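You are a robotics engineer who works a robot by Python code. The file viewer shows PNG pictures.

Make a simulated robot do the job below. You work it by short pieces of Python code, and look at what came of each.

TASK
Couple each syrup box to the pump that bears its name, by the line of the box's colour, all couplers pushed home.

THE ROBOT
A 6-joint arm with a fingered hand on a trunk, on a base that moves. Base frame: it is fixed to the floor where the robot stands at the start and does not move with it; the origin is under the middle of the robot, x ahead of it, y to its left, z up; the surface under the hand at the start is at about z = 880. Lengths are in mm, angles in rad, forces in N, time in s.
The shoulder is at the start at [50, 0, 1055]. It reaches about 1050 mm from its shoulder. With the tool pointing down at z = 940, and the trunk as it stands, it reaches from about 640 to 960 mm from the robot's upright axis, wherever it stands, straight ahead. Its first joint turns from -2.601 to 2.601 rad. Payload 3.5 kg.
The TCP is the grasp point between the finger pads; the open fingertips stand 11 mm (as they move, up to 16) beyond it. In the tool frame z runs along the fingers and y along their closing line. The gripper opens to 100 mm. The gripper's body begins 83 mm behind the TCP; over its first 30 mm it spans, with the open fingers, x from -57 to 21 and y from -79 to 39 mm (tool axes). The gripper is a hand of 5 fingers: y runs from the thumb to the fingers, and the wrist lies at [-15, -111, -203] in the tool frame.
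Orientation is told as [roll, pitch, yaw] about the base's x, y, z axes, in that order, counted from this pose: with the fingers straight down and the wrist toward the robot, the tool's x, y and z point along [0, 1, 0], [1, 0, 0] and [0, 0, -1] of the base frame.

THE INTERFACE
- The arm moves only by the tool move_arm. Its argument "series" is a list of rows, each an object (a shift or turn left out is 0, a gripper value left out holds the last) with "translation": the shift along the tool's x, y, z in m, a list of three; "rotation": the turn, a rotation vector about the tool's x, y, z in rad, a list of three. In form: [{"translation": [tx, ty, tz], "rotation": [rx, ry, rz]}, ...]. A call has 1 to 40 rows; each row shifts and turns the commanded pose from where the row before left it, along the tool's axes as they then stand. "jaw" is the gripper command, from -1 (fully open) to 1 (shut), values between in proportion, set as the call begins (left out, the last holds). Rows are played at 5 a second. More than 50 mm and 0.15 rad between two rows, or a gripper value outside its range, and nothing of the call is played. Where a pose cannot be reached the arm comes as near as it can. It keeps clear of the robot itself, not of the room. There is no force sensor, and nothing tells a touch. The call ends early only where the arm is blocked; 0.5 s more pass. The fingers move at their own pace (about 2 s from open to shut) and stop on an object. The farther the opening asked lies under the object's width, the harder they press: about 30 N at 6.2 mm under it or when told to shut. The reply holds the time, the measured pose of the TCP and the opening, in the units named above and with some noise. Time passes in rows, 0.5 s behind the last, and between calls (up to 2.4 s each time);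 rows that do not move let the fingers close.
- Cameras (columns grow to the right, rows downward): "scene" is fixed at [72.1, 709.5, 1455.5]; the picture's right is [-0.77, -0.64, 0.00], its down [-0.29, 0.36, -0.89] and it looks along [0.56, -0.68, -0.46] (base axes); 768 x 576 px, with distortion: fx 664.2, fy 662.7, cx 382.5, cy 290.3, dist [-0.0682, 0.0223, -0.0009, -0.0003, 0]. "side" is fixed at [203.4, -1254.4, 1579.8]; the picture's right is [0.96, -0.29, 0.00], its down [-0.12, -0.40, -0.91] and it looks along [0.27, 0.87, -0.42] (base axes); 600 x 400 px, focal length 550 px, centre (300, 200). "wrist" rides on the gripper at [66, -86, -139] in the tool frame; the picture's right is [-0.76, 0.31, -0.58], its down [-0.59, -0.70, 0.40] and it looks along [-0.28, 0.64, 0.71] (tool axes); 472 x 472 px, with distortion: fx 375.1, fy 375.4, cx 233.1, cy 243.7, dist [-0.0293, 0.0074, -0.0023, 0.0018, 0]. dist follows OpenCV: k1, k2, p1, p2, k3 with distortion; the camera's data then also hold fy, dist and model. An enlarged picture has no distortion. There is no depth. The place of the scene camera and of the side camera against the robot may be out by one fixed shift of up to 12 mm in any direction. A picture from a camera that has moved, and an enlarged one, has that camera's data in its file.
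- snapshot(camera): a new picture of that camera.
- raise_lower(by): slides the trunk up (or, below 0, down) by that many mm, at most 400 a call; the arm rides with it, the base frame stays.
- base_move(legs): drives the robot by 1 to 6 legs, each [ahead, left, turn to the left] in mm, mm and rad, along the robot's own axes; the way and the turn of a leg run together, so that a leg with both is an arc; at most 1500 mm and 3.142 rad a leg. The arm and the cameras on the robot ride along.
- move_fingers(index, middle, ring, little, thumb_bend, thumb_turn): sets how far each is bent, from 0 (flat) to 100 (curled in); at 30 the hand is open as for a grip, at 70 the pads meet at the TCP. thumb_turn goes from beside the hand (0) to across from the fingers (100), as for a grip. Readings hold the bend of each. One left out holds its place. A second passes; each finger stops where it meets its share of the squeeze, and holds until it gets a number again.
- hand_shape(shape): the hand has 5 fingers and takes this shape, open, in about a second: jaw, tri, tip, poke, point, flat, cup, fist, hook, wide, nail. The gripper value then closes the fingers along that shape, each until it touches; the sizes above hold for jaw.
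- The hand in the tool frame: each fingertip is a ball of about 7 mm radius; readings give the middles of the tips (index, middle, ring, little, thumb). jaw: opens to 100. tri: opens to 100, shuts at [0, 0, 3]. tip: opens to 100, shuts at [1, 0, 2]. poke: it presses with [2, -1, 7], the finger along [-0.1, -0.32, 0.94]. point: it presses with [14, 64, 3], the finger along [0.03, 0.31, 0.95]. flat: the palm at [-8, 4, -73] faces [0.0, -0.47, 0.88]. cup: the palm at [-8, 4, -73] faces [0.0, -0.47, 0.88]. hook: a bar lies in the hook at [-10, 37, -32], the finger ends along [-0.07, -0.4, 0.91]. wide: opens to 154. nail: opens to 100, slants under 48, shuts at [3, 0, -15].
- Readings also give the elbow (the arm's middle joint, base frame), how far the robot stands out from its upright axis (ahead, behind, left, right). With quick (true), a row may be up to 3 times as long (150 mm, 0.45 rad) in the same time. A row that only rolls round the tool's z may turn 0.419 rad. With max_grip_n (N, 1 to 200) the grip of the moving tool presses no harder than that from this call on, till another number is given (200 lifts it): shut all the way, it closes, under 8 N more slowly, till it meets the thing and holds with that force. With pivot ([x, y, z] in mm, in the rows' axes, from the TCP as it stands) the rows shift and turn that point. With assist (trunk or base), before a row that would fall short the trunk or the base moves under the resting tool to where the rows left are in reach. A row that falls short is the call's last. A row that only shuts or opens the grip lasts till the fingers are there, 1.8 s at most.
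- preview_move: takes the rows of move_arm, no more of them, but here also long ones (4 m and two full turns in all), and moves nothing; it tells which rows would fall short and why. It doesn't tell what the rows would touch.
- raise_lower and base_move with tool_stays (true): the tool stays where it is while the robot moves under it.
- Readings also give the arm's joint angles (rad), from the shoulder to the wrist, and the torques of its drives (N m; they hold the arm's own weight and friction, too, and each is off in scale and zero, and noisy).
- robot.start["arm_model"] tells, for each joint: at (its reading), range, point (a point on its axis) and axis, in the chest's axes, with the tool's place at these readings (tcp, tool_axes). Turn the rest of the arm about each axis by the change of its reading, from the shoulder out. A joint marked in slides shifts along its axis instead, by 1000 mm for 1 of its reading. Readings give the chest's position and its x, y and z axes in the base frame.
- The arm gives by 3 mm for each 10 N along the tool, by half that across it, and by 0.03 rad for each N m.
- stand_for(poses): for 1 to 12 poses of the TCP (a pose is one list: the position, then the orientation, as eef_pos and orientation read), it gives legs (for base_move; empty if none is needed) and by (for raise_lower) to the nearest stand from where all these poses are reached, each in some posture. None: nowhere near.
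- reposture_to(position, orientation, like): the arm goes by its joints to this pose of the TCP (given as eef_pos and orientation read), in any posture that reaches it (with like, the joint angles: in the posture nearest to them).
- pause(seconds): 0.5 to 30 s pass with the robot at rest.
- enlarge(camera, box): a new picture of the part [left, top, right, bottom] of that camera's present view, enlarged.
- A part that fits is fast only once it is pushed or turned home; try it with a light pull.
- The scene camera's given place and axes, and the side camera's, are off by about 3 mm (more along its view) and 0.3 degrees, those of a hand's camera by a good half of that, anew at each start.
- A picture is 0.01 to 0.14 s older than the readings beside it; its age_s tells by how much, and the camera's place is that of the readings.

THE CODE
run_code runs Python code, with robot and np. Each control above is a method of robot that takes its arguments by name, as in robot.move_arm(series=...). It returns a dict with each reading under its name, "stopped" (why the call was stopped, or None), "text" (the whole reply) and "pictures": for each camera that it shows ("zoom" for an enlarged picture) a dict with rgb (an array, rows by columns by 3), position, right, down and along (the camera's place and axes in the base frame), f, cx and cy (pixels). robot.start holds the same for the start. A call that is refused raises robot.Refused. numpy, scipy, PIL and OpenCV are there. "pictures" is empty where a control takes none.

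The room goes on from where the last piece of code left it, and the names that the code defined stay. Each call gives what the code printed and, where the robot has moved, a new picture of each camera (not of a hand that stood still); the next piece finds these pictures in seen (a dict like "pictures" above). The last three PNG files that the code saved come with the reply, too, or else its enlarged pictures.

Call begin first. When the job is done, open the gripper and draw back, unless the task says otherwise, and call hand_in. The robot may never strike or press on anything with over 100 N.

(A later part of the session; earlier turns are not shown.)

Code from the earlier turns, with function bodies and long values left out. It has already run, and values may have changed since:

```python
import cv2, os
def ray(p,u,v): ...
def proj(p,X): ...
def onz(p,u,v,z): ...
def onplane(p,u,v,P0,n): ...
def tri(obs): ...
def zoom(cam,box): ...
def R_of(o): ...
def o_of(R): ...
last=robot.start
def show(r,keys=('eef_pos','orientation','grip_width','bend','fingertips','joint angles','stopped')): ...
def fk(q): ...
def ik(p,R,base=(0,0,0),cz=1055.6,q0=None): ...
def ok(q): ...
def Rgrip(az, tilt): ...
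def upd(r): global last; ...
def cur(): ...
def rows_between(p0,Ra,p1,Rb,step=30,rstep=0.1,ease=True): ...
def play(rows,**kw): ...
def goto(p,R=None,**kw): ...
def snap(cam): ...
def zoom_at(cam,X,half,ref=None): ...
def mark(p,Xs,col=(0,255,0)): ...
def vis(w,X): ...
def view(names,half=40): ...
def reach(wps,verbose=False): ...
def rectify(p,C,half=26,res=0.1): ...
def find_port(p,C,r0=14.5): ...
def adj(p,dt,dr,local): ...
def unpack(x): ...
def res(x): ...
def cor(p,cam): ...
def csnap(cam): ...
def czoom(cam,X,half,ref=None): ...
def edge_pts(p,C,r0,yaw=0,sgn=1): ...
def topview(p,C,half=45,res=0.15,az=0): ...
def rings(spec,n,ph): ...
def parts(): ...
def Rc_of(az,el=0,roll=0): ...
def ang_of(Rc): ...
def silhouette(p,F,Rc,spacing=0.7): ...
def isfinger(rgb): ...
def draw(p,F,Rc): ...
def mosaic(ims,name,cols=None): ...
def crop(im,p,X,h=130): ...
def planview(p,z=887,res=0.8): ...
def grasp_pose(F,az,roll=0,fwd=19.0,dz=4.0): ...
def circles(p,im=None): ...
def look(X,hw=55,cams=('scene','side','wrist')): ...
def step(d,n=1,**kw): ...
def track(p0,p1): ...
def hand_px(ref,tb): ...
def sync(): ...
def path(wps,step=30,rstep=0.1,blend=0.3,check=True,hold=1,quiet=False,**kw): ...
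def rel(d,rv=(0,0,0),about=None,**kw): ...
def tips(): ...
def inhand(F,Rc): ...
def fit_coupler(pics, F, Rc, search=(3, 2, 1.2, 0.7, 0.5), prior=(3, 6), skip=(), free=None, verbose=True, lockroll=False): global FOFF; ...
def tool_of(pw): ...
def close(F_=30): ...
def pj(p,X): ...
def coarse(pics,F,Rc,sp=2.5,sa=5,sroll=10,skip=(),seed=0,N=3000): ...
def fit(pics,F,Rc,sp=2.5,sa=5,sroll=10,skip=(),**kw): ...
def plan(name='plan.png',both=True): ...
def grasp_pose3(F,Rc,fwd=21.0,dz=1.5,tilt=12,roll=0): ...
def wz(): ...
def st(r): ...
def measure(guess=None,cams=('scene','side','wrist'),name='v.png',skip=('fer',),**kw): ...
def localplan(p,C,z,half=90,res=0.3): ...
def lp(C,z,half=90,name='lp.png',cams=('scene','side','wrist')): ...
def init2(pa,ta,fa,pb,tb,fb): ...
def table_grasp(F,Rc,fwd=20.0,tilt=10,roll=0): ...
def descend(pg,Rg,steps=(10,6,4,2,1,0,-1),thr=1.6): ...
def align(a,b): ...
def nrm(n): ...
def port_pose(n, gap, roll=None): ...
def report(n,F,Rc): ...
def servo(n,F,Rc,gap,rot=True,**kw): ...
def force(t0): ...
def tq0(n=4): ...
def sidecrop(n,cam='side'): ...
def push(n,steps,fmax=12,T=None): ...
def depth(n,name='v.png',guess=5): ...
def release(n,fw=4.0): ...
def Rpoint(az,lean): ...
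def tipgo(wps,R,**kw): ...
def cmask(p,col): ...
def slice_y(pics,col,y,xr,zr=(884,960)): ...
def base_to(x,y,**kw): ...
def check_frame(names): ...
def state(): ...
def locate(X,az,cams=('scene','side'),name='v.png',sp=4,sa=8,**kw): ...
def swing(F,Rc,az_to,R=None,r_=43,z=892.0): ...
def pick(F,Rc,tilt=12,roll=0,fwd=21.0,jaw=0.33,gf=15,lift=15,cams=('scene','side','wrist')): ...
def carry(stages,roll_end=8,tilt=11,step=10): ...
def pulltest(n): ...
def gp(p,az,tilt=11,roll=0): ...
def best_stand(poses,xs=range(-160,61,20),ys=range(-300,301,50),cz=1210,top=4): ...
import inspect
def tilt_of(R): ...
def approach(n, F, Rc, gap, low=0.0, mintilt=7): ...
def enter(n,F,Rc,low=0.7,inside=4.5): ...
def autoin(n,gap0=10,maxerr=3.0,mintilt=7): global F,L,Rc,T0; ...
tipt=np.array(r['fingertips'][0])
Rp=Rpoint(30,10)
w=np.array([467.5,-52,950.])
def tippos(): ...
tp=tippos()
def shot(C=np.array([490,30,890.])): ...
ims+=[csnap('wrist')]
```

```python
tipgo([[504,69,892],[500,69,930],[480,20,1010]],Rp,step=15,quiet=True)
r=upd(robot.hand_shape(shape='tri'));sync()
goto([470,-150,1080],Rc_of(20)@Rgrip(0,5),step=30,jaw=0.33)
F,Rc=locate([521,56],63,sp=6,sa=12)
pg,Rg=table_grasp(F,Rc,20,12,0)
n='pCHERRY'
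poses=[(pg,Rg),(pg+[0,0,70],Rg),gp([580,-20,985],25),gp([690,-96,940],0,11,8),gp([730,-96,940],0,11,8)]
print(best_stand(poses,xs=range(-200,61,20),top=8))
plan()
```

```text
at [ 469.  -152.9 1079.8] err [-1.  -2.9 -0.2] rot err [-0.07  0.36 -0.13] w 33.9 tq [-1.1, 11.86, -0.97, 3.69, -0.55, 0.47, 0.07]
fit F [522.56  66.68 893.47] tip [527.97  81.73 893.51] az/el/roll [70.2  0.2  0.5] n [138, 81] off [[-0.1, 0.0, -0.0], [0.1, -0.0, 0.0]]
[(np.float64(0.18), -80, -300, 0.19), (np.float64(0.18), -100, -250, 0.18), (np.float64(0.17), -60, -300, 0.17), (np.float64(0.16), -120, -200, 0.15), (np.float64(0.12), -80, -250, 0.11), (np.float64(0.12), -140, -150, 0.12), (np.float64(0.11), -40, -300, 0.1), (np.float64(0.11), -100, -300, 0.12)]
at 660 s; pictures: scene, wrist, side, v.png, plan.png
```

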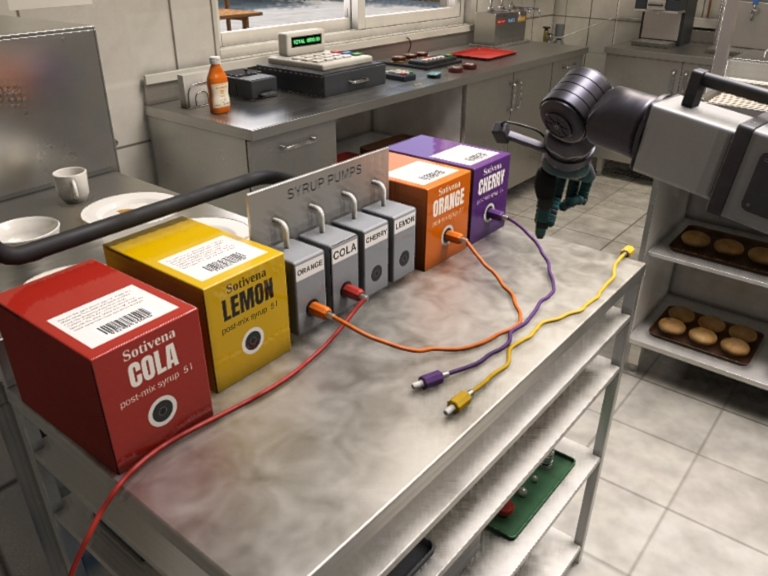

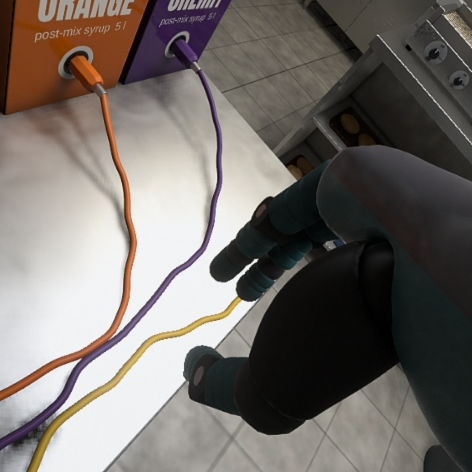

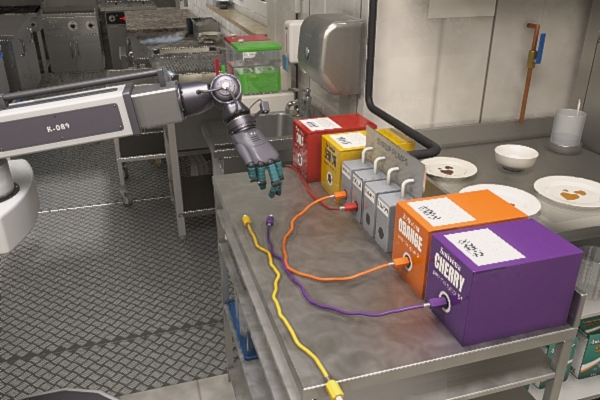

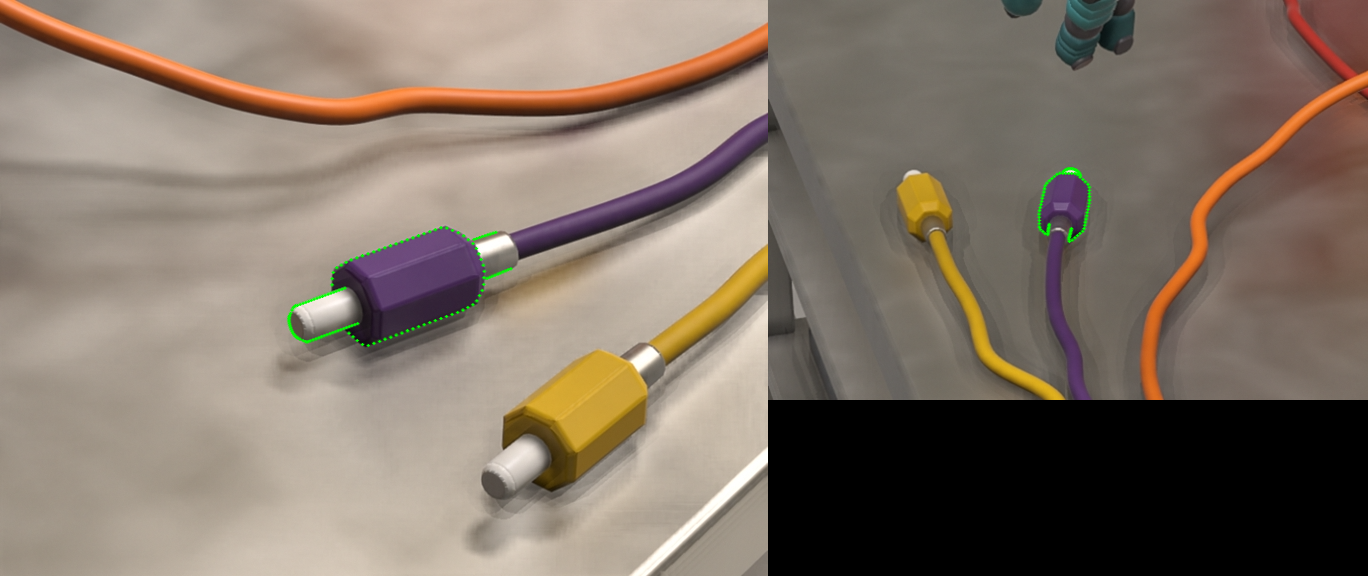

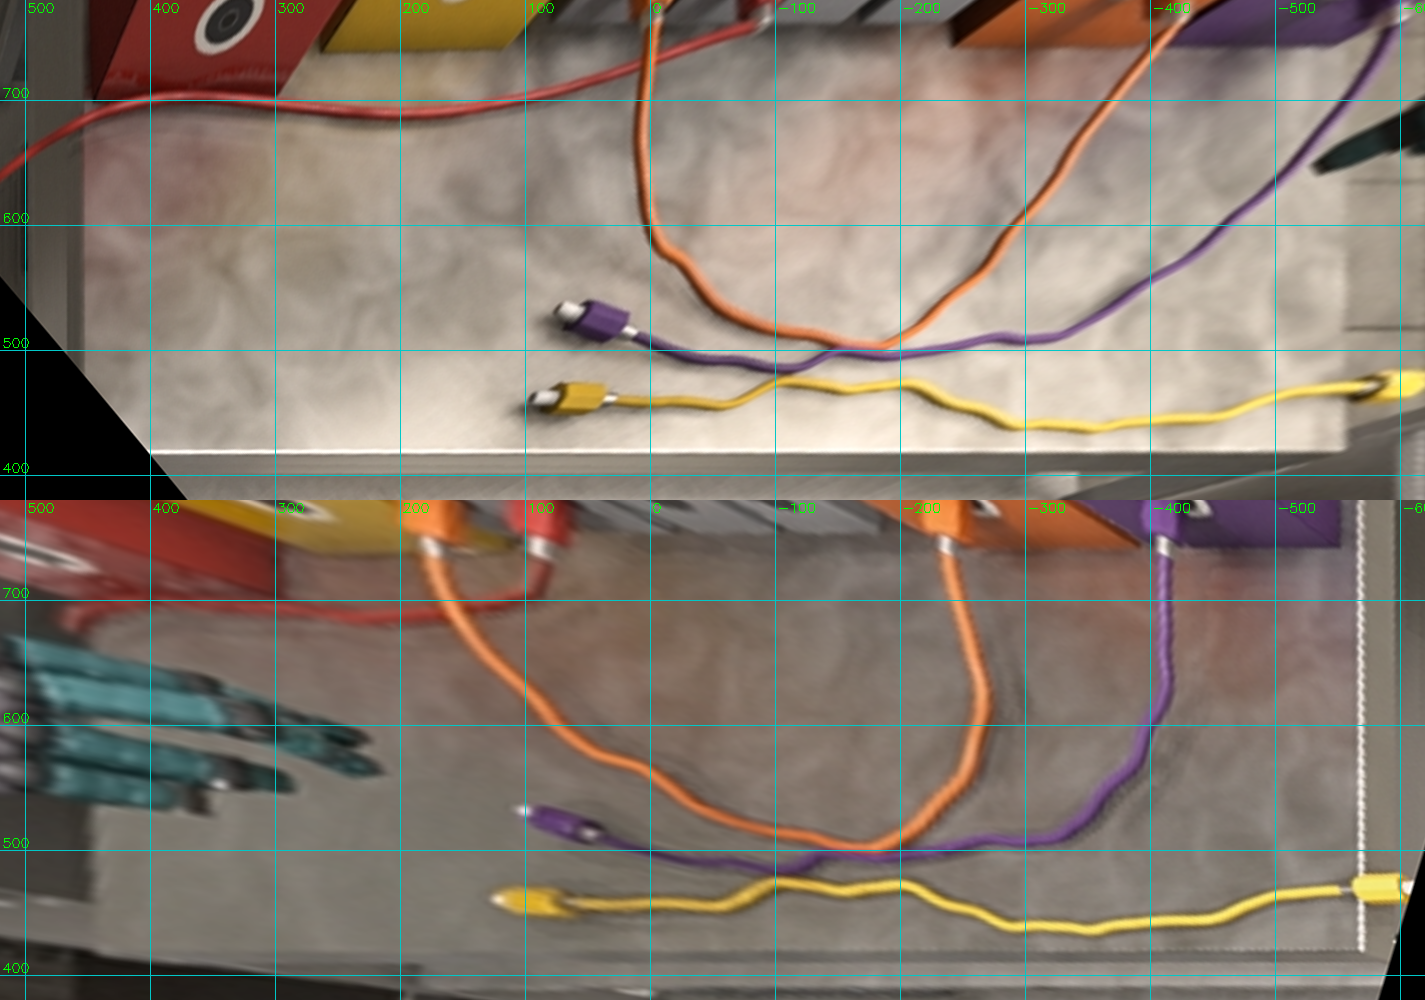

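```python
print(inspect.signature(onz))
a=csnap('scene')
for uv in [(634,373),(700,388),(767,410)]:
    print(uv,np.round(onz(a,uv,0)),np.round(onz(a,uv,100)))
print(last['stands out'])
```

```text
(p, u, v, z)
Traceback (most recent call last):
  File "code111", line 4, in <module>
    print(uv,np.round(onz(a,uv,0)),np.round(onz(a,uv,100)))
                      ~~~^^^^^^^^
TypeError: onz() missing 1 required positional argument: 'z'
at 660 s; pictures: none, as the robot has not moved
```

```python
for uv in [(634,373),(700,388),(767,410)]:
    print(uv,np.round(onz(a,*uv,0)),np.round(onz(a,*uv,100)))
print(last['stands out'])
```

```text
(634, 373) [  642. -1514.     0.] [  603. -1361.   100.]
(700, 388) [  410. -1573.     0.] [  387. -1417.   100.]
(767, 410) [  179. -1587.     0.] [  171. -1429.   100.]
[699.0, 312.0, 310.0, 310.0]
at 660 s; pictures: none, as the robot has not moved
```

```python
base_to(-100,-250)
path([(np.array([540,-120,1060.]),Rc_of(45)@Rgrip(0,10)),(pg+[0,0,70],Rg),(pg+[0,0,30],Rg)],step=28,jaw=0.33)
F,Rc=locate((F-17*Rc[:,0])[:2],70,cams=('scene','side','wrist'))
```

```text
[-101.6, -252.0, 0.001] [-100.3, -247.4, 1210.8] [565.4, -397.5, 1080.9]
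at [516.4  47.5 923.6] err [ 0.6 -0.4 -1.5] rot err [-0.2   0.01  0.23] w 33.9 tq [-0.38, 11.87, -0.96, -4.64, -0.2, 0.58, 0.07]
fit F [522.58  66.56 893.54] tip [527.98  81.62 893.6 ] az/el/roll [70.3  0.2  0.2] n [121, 80, 131] off [[-0.2, -0.0, -0.1], [0.1, -0.0, 0.0], [0.5, 0.4, 1.5]]
at 668 s; pictures: scene, wrist, side, v.png
```

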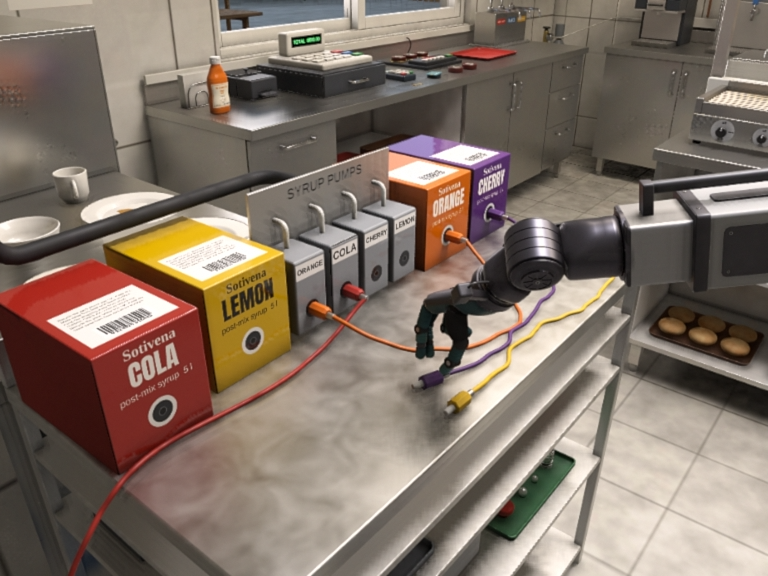

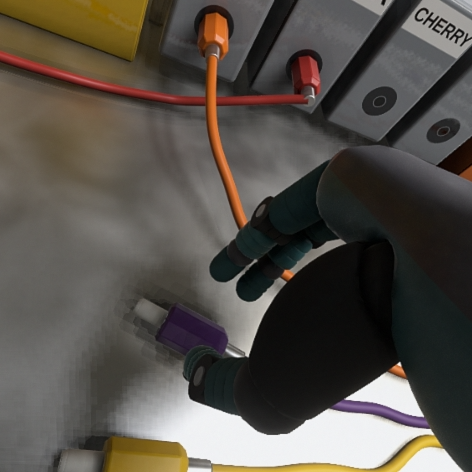

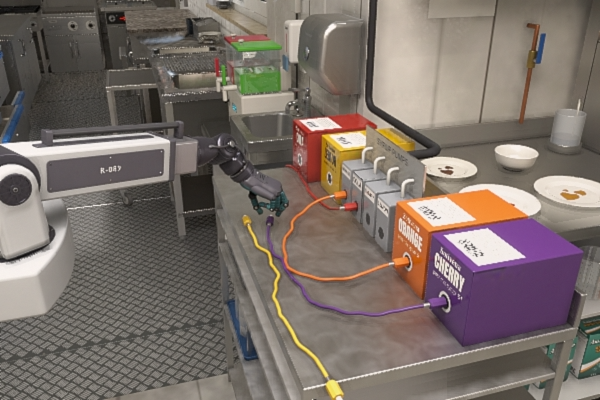

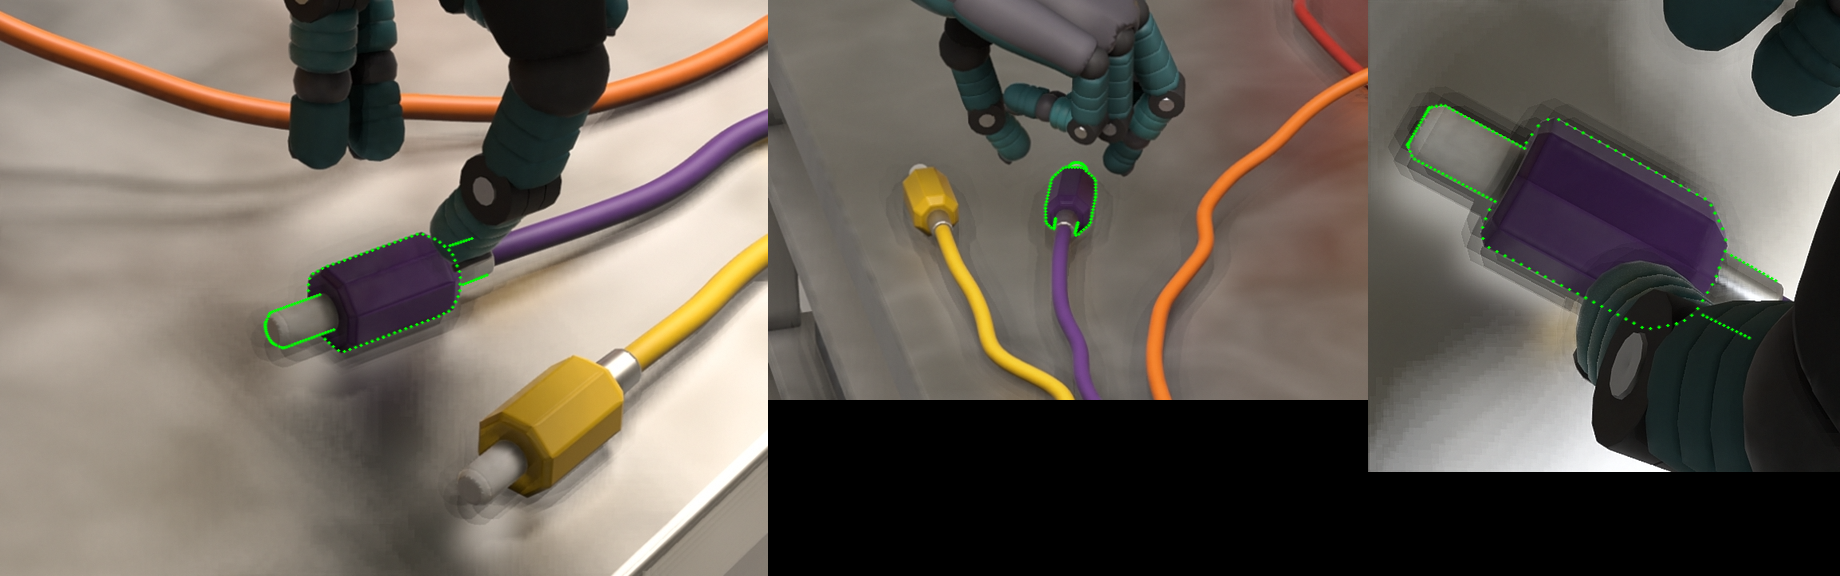

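```python
F,Rc,L=pick(F,Rc,tilt=13,fwd=20.5)
```

```text
at [515.7  48.  910.9] err [ 0.   0.7 -0.3] rot err [-0.16 -0.13  0.06] w 33.9 tq [-0.47, 11.96, -1.33, -4.96, -0.19, 0.48, 0.09]
9 [516.4, 46.0, 904.0] [-0.51 11.72 -0.63 -5.53 -0.24  0.46  0.07]
5 [516.7, 48.1, 899.7] [-0.58 11.75 -0.66 -5.93 -0.22  0.5  -0.06]
3 [516.8, 47.6, 898.0] [-0.58 12.12 -0.95 -6.3  -0.21  0.38  0.01]
1.5 [515.6, 49.1, 896.7] [-0.82 11.57 -0.98 -5.32 -0.25  0.5   0.  ]
0.5 [515.6, 47.1, 896.4] [-0.35 12.46 -1.   -5.71 -0.16  0.44  0.02]
-0.5 [516.3, 47.8, 894.3] [-0.47 11.62 -0.63 -6.4  -0.2   0.52 -0.04]
-1.5 [516.7, 47.3, 893.8] [-0.72 11.27 -1.28 -6.05 -0.17  0.27  0.05]
677.4 w 19.3 [[7.9, 17.0, 4.7], [-7.6, 16.6, 3.2]] [-0.3, -15.2, 2.1] [63.0, 63.0, 100.0, 100.0, 63.0, 100.0]
678.1 w 17.7 [[9.1, 15.8, 4.4], [-8.9, 15.6, 2.7]] [-0.6, -14.8, 1.6] [64.0, 63.0, 100.0, 100.0, 64.0, 100.0]
at [514.8  46.7 907.8] err [-0.9 -0.6 -0.9] rot err [0.13 0.01 0.06] w 17.6 tq [-0.63, 12.21, -0.65, -4.77, -0.27, 0.58, 0.06]
679.6 w 17.6 [[9.1, 15.8, 4.4], [-8.9, 15.6, 2.7]] [-0.6, -14.8, 1.6] [64.0, 63.0, 100.0, 100.0, 64.0, 100.0]
fit F [522.46  66.55 907.53] tip [527.59  81.7  907.82] az/el/roll [71.3  1.   2.6] n [90, 21, 101] off [[-0.1, -0.0, -0.1], [0.0, -0.0, -0.0], [1.0, 0.4, 1.2]]
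in hand [20.2  0.6  4.5] tilt 12.1 side -0.9
at 680 s; pictures: scene, wrist, side, v2.png, v.png
```

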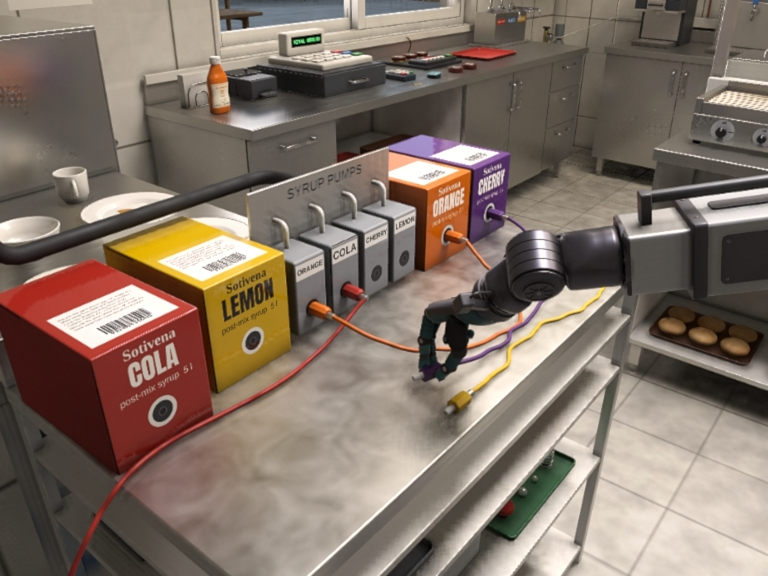

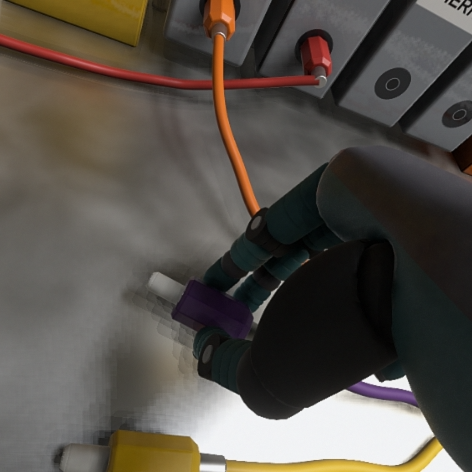

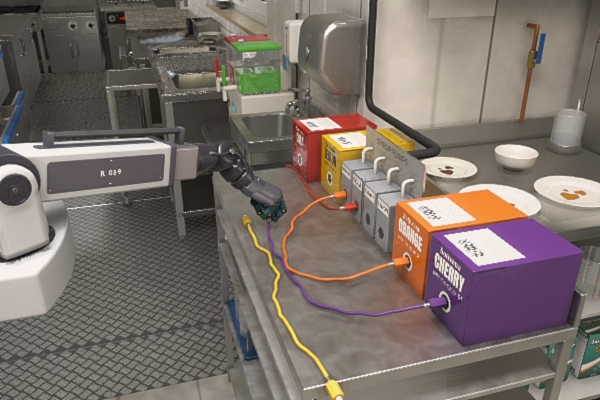

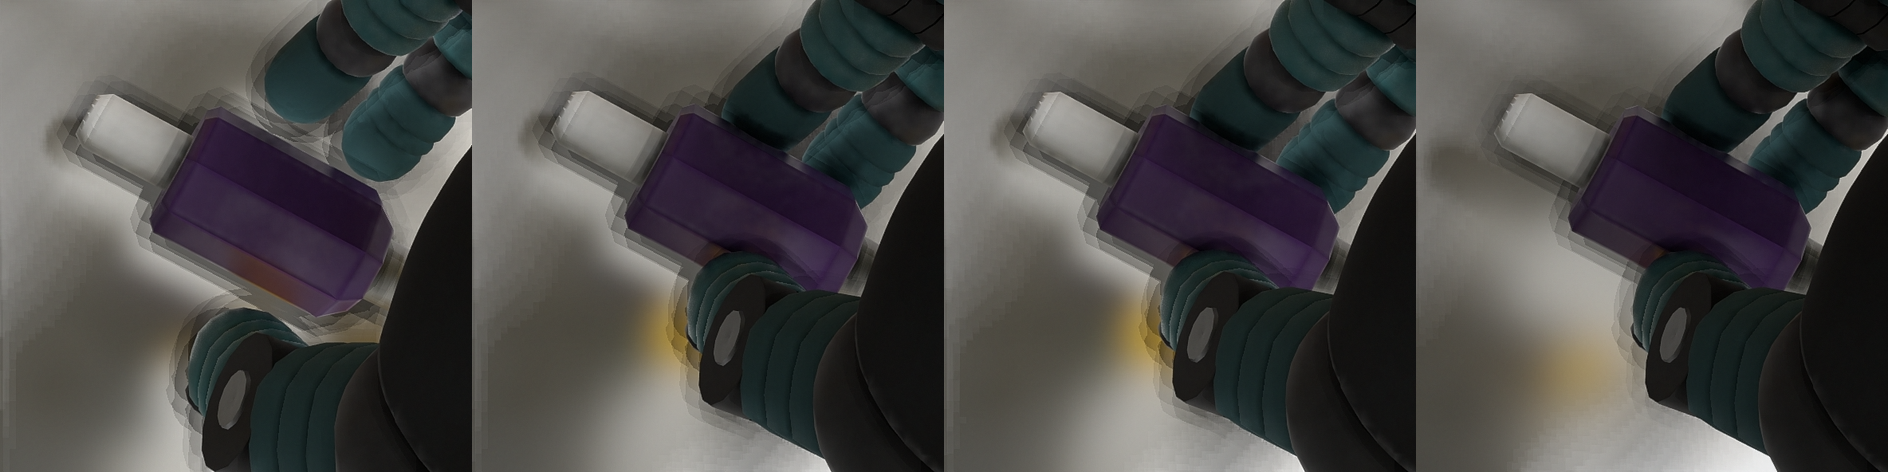

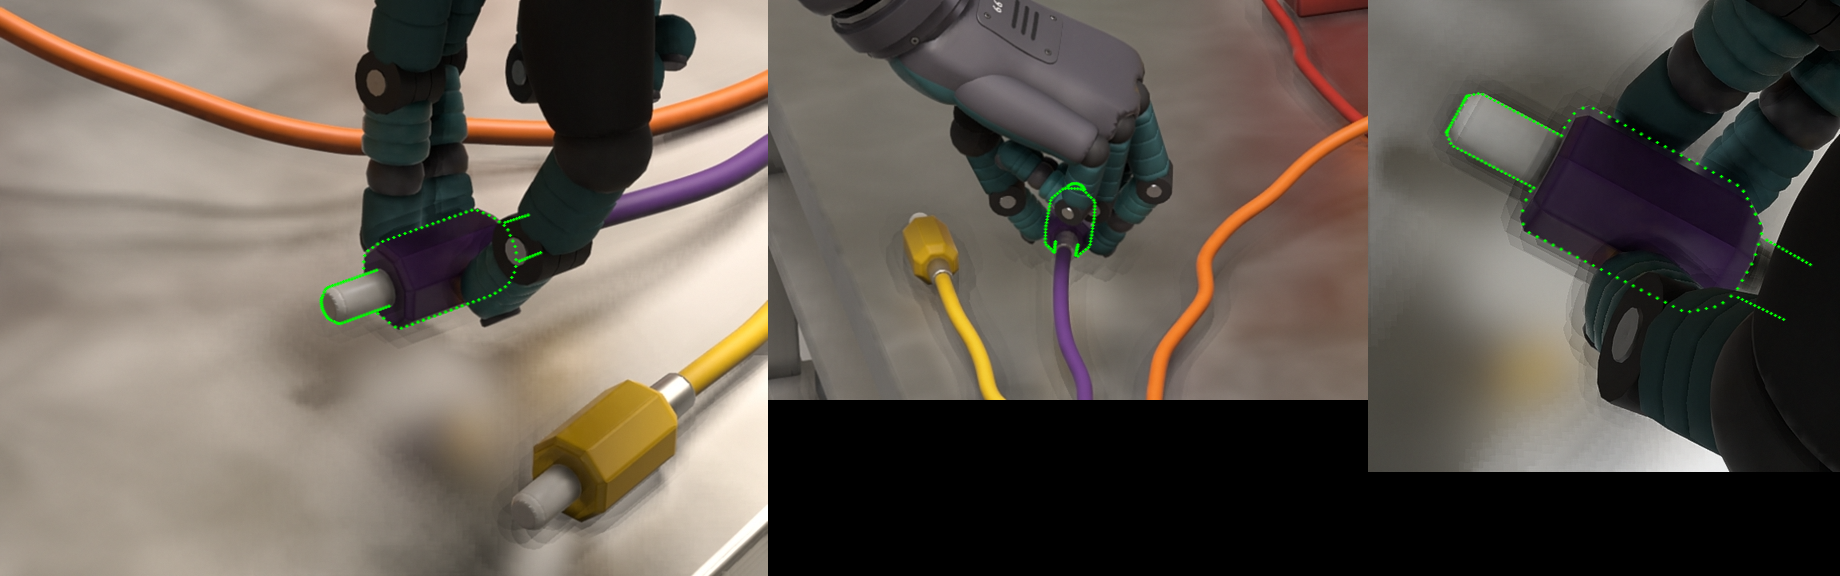

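```python
n='pCHERRY'
carry([([525,32,975],62),([590,0,990],38),([650,-60,975],12),([675,-94,948],2)],tilt=12)
p1,R1=port_pose(n,12);goto(p1,R1,step=10,rstep=0.06)
F,Rc,L=measure();report(n,F,Rc)
```

```text
681.8 w 17.0 [[9.1, 15.8, 4.4], [-8.8, 16.4, 4.0]] [-0.6, -14.8, 1.6] [64.0, 63.0, 100.0, 100.0, 64.0, 100.0]
684.1 w 16.9 [[9.1, 15.8, 4.4], [-8.8, 16.4, 4.0]] [-0.6, -14.8, 1.6] [63.0, 63.0, 100.0, 100.0, 64.0, 100.0]
686.6 w 17.7 [[8.1, 16.3, 5.0], [-8.8, 16.4, 4.0]] [-0.6, -14.8, 1.6] [64.0, 63.0, 100.0, 100.0, 64.0, 100.0]
688.8 w 17.7 [[8.4, 15.5, 3.4], [-8.8, 15.5, 2.8]] [-0.6, -14.8, 1.6] [64.0, 63.0, 100.0, 100.0, 64.0, 100.0]
at [692.  -93.7 939.8] err [-1.3  2.1  0.8] rot err [ 0.12 -0.01  0.15] w 17.7 tq [-0.7, 16.49, -1.18, -2.61, -0.5, -0.1, 0.0]
fit F [712.97 -95.92 940.05] tip [728.97 -95.85 940.4 ] az/el/roll [0.2 1.2 6. ] n [64, 80, 101] off [[0.0, 0.0, 0.1], [-0.1, 0.0, -0.1], [1.0, -0.2, 0.5]]
in hand [20.2  0.5  3.9] tilt 11.0 side -1.0
pCHERRY: tip gap 12.93 left 0.72 up 1.67; axis left 0.1 up 1.2
at 690 s; pictures: scene, wrist, side, v2.png, v.png
```

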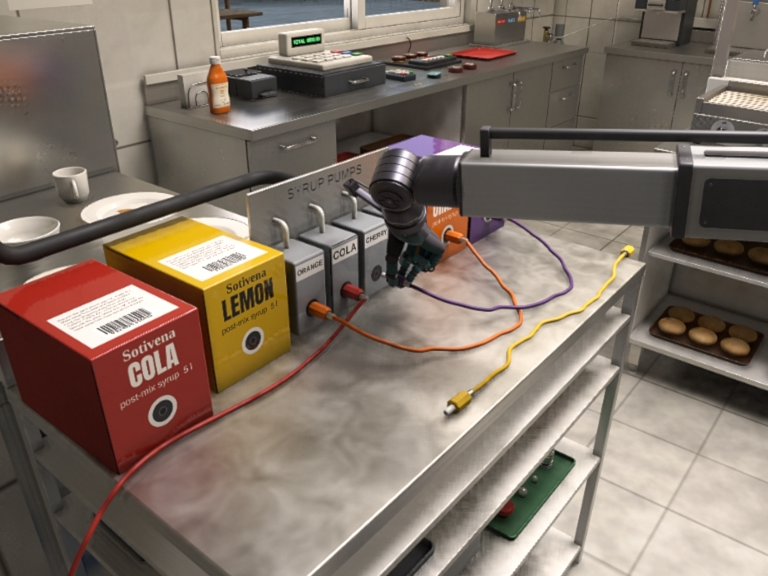

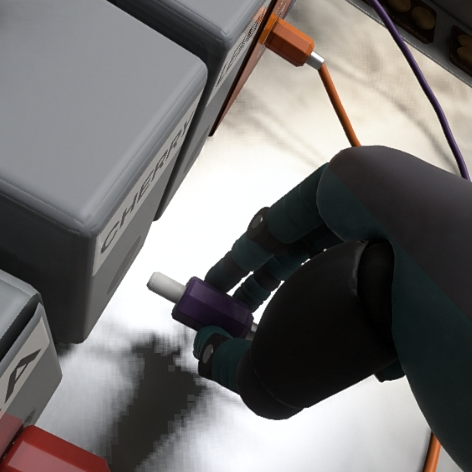

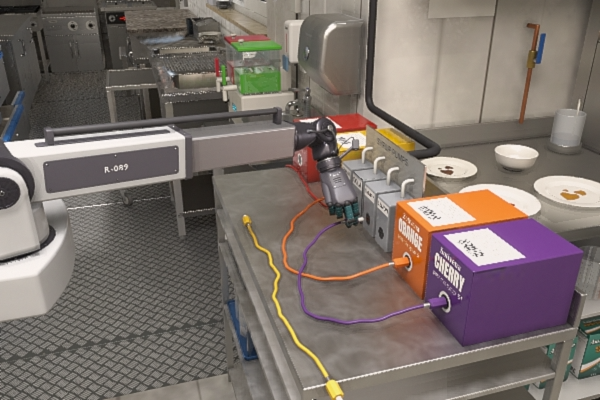

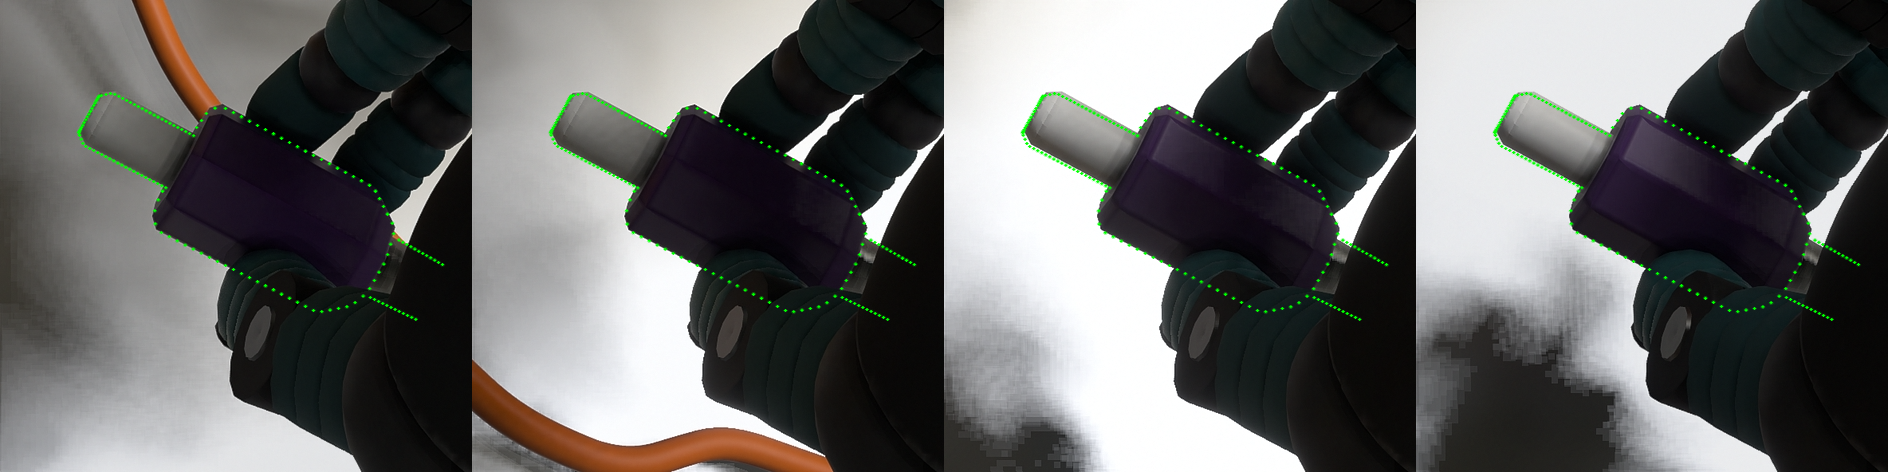

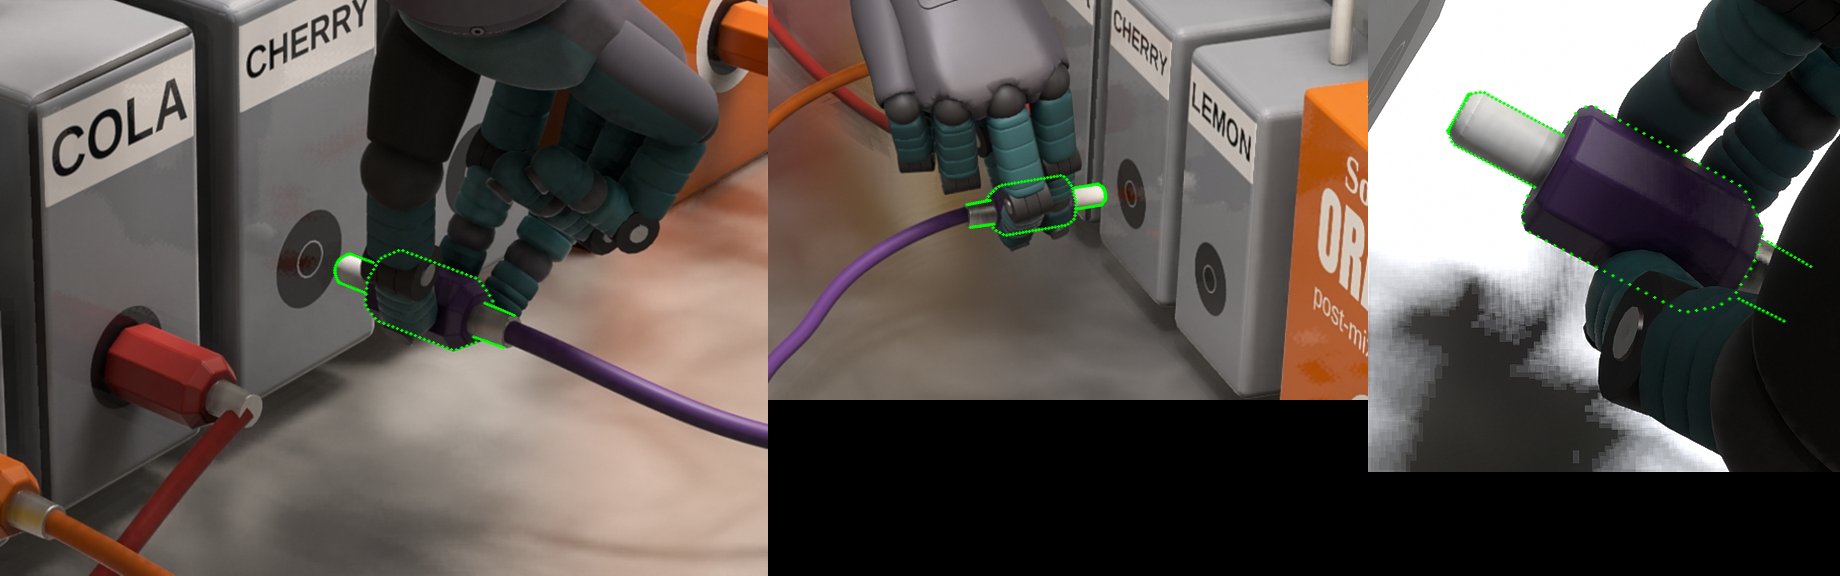

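```python
f_=autoin(n)
if f_ is not None and f_@nrm(n)<6.5:
    push(n,[3,3],7)
else: mosaic([sidecrop(n),sidecrop(n,'scene')],'v.png',2)
```

```text
fit F [712.96 -95.91 940.03] tip [728.96 -95.88 940.37] az/el/roll [0.1 1.2 5. ] n [61, 79, 92] off [[0.0, 0.0, 0.1], [-0.1, 0.0, -0.1], [1.1, -0.2, 0.4]]
in hand [20.2  0.5  4. ] tilt 11.0 side -0.8
pCHERRY: tip gap 12.94 left 0.70 up 1.65; axis left 0.0 up 1.2
at [699.1 -96.6 938. ] err [-2.2 -0.8 -0.3] rot err [-0.3  -0.01 -0.29] w 17.7 tq [-0.55, 16.67, -0.91, -2.48, -0.54, -0.18, 0.09]
hand tilt 10.7
fit F [721.26 -97.74 938.6 ] tip [737.26 -97.82 938.55] az/el/roll [-0.3 -0.2  4.6] n [61, 77, 89] off [[-0.1, -0.0, -0.0], [-0.0, 0.0, -0.0], [1.1, -0.0, 0.4]]
in hand [20.2  0.6  4.2] tilt 11.2 side -0.9
pCHERRY: tip gap 4.64 left -1.26 up -0.17; axis left -0.4 up -0.2
creep mm/s -0.05 None None
entered? F [ 1.8  0.4 -0.1] [-1.2 -1.1 -0.1]
3 [711.2, -94.9, 940.1] [-2.2 -0.4  1.6] F [ 4.3  0.2 -0.2] 17.4
3 [714.5, -94.8, 939.1] [-1.9 -0.3  0.6] F [ 3.2 -0.4  0.1] 17.4
at 697 s; pictures: scene, wrist, side, v3.png, v.png
```

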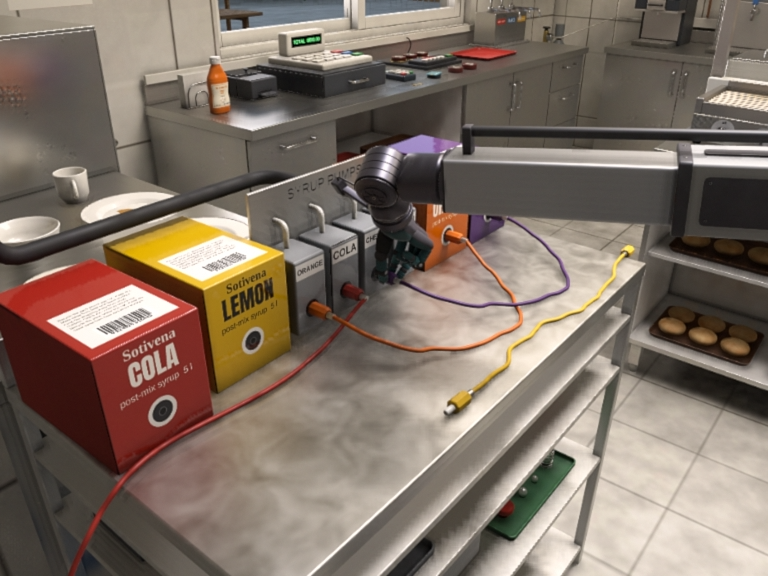

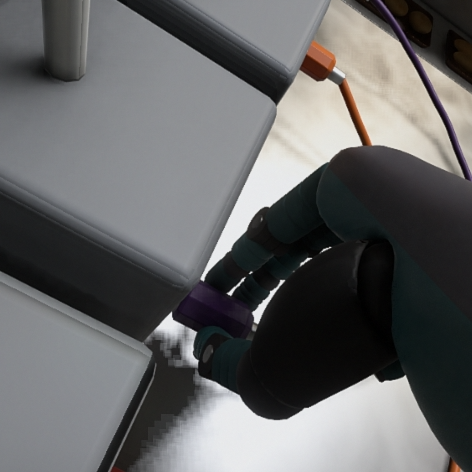

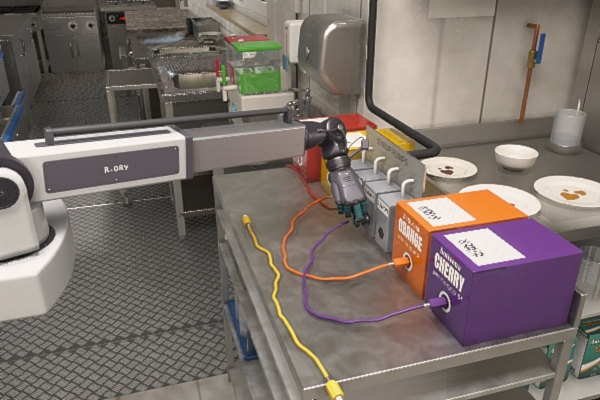

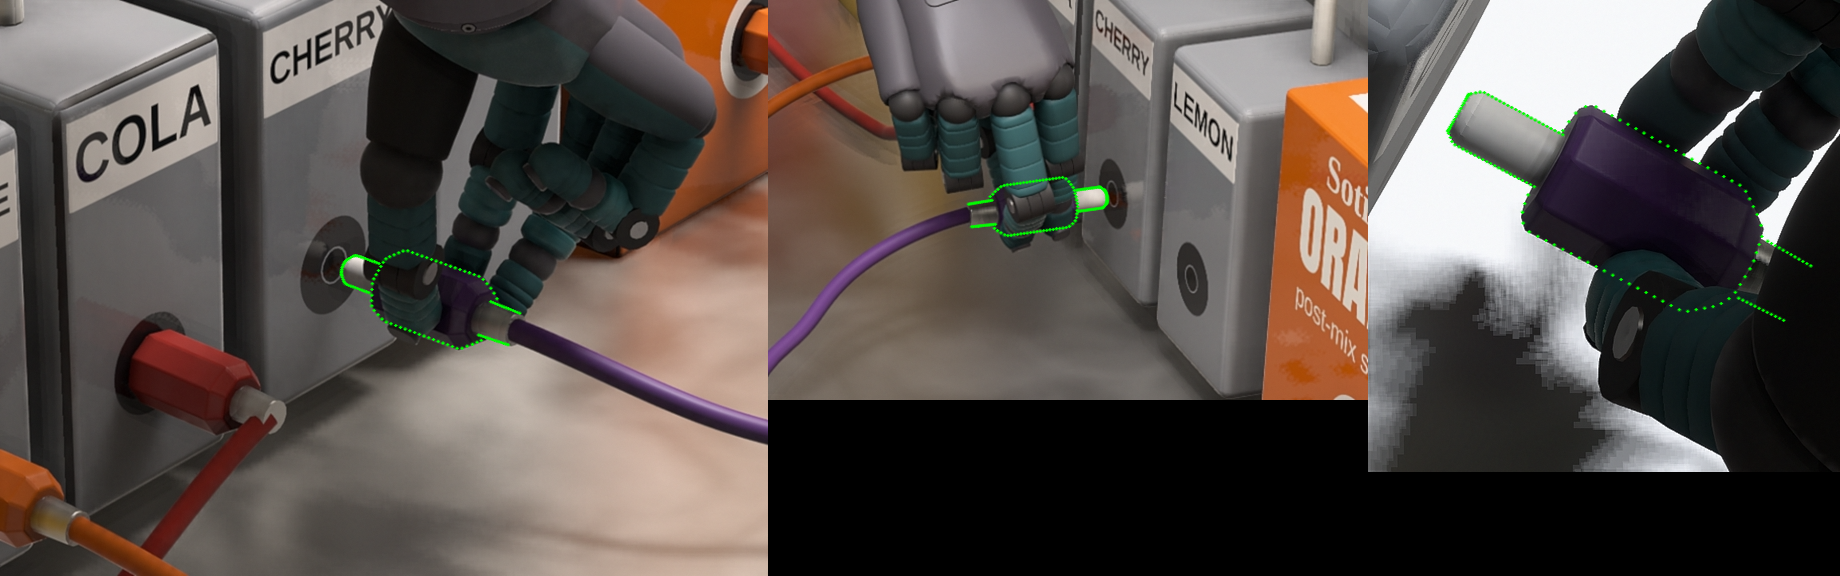

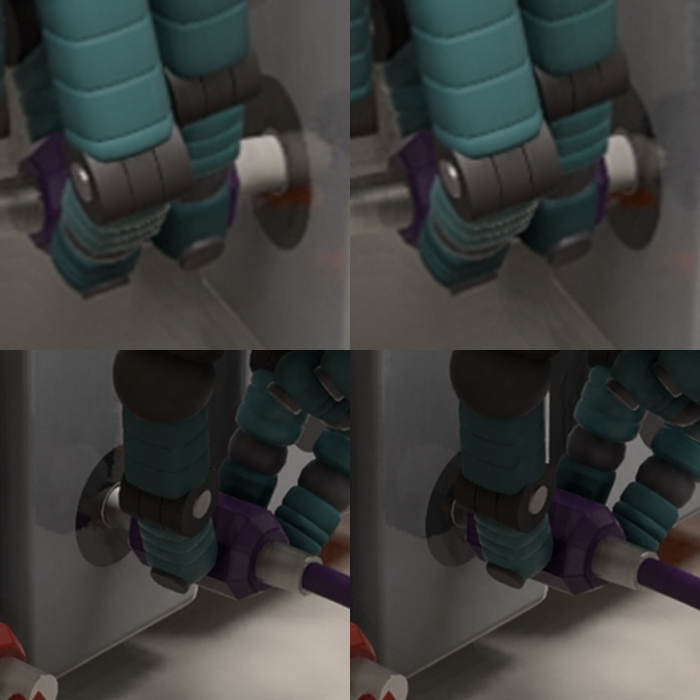

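```python
upd(robot.move_arm(series=[{}]*1,jaw=1,max_grip_n=20))
push(n,[3,2.5,2.5,2,1.5,1.5,1.2],14.5)
Fd,Rd=depth(n,'v2.png',1.0)
```

```text
3 [716.6, -96.2, 940.3] [-2.8 -1.7  1.8] F [ 6.  -0.6 -0.2] 15.9
2.5 [717.8, -95.9, 939.7] [-4.1 -1.4  1.2] F [10.2 -0.4  0.4] 15.7
2.5 [719.4, -94.8, 939.3] [-5.  -0.3  0.8] F [13.1 -0.7 -0.4] 15.7
2 [721.5, -95.1, 940.5] [-4.9 -0.6  2. ] F [10.3 -0.4 -0. ] 15.6
1.5 [722.0, -94.9, 939.0] [-5.9 -0.4  0.5] F [12.5 -0.4  0.3] 15.5
1.5 [723.6, -96.9, 939.9] [-5.8 -2.4  1.4] F [17.5 -1.4  0.3] 15.5
fit F [741.4  -96.71 939.56] tip [757.4  -96.49 939.98] az/el/roll [0.8 1.5 7.6] n [46, 48] off [[-0.1, -0.0, -0.1], [0.1, 0.0, 0.1]]
body to face 0.5
at 705 s; pictures: scene, wrist, side, v.png, v2.png
```

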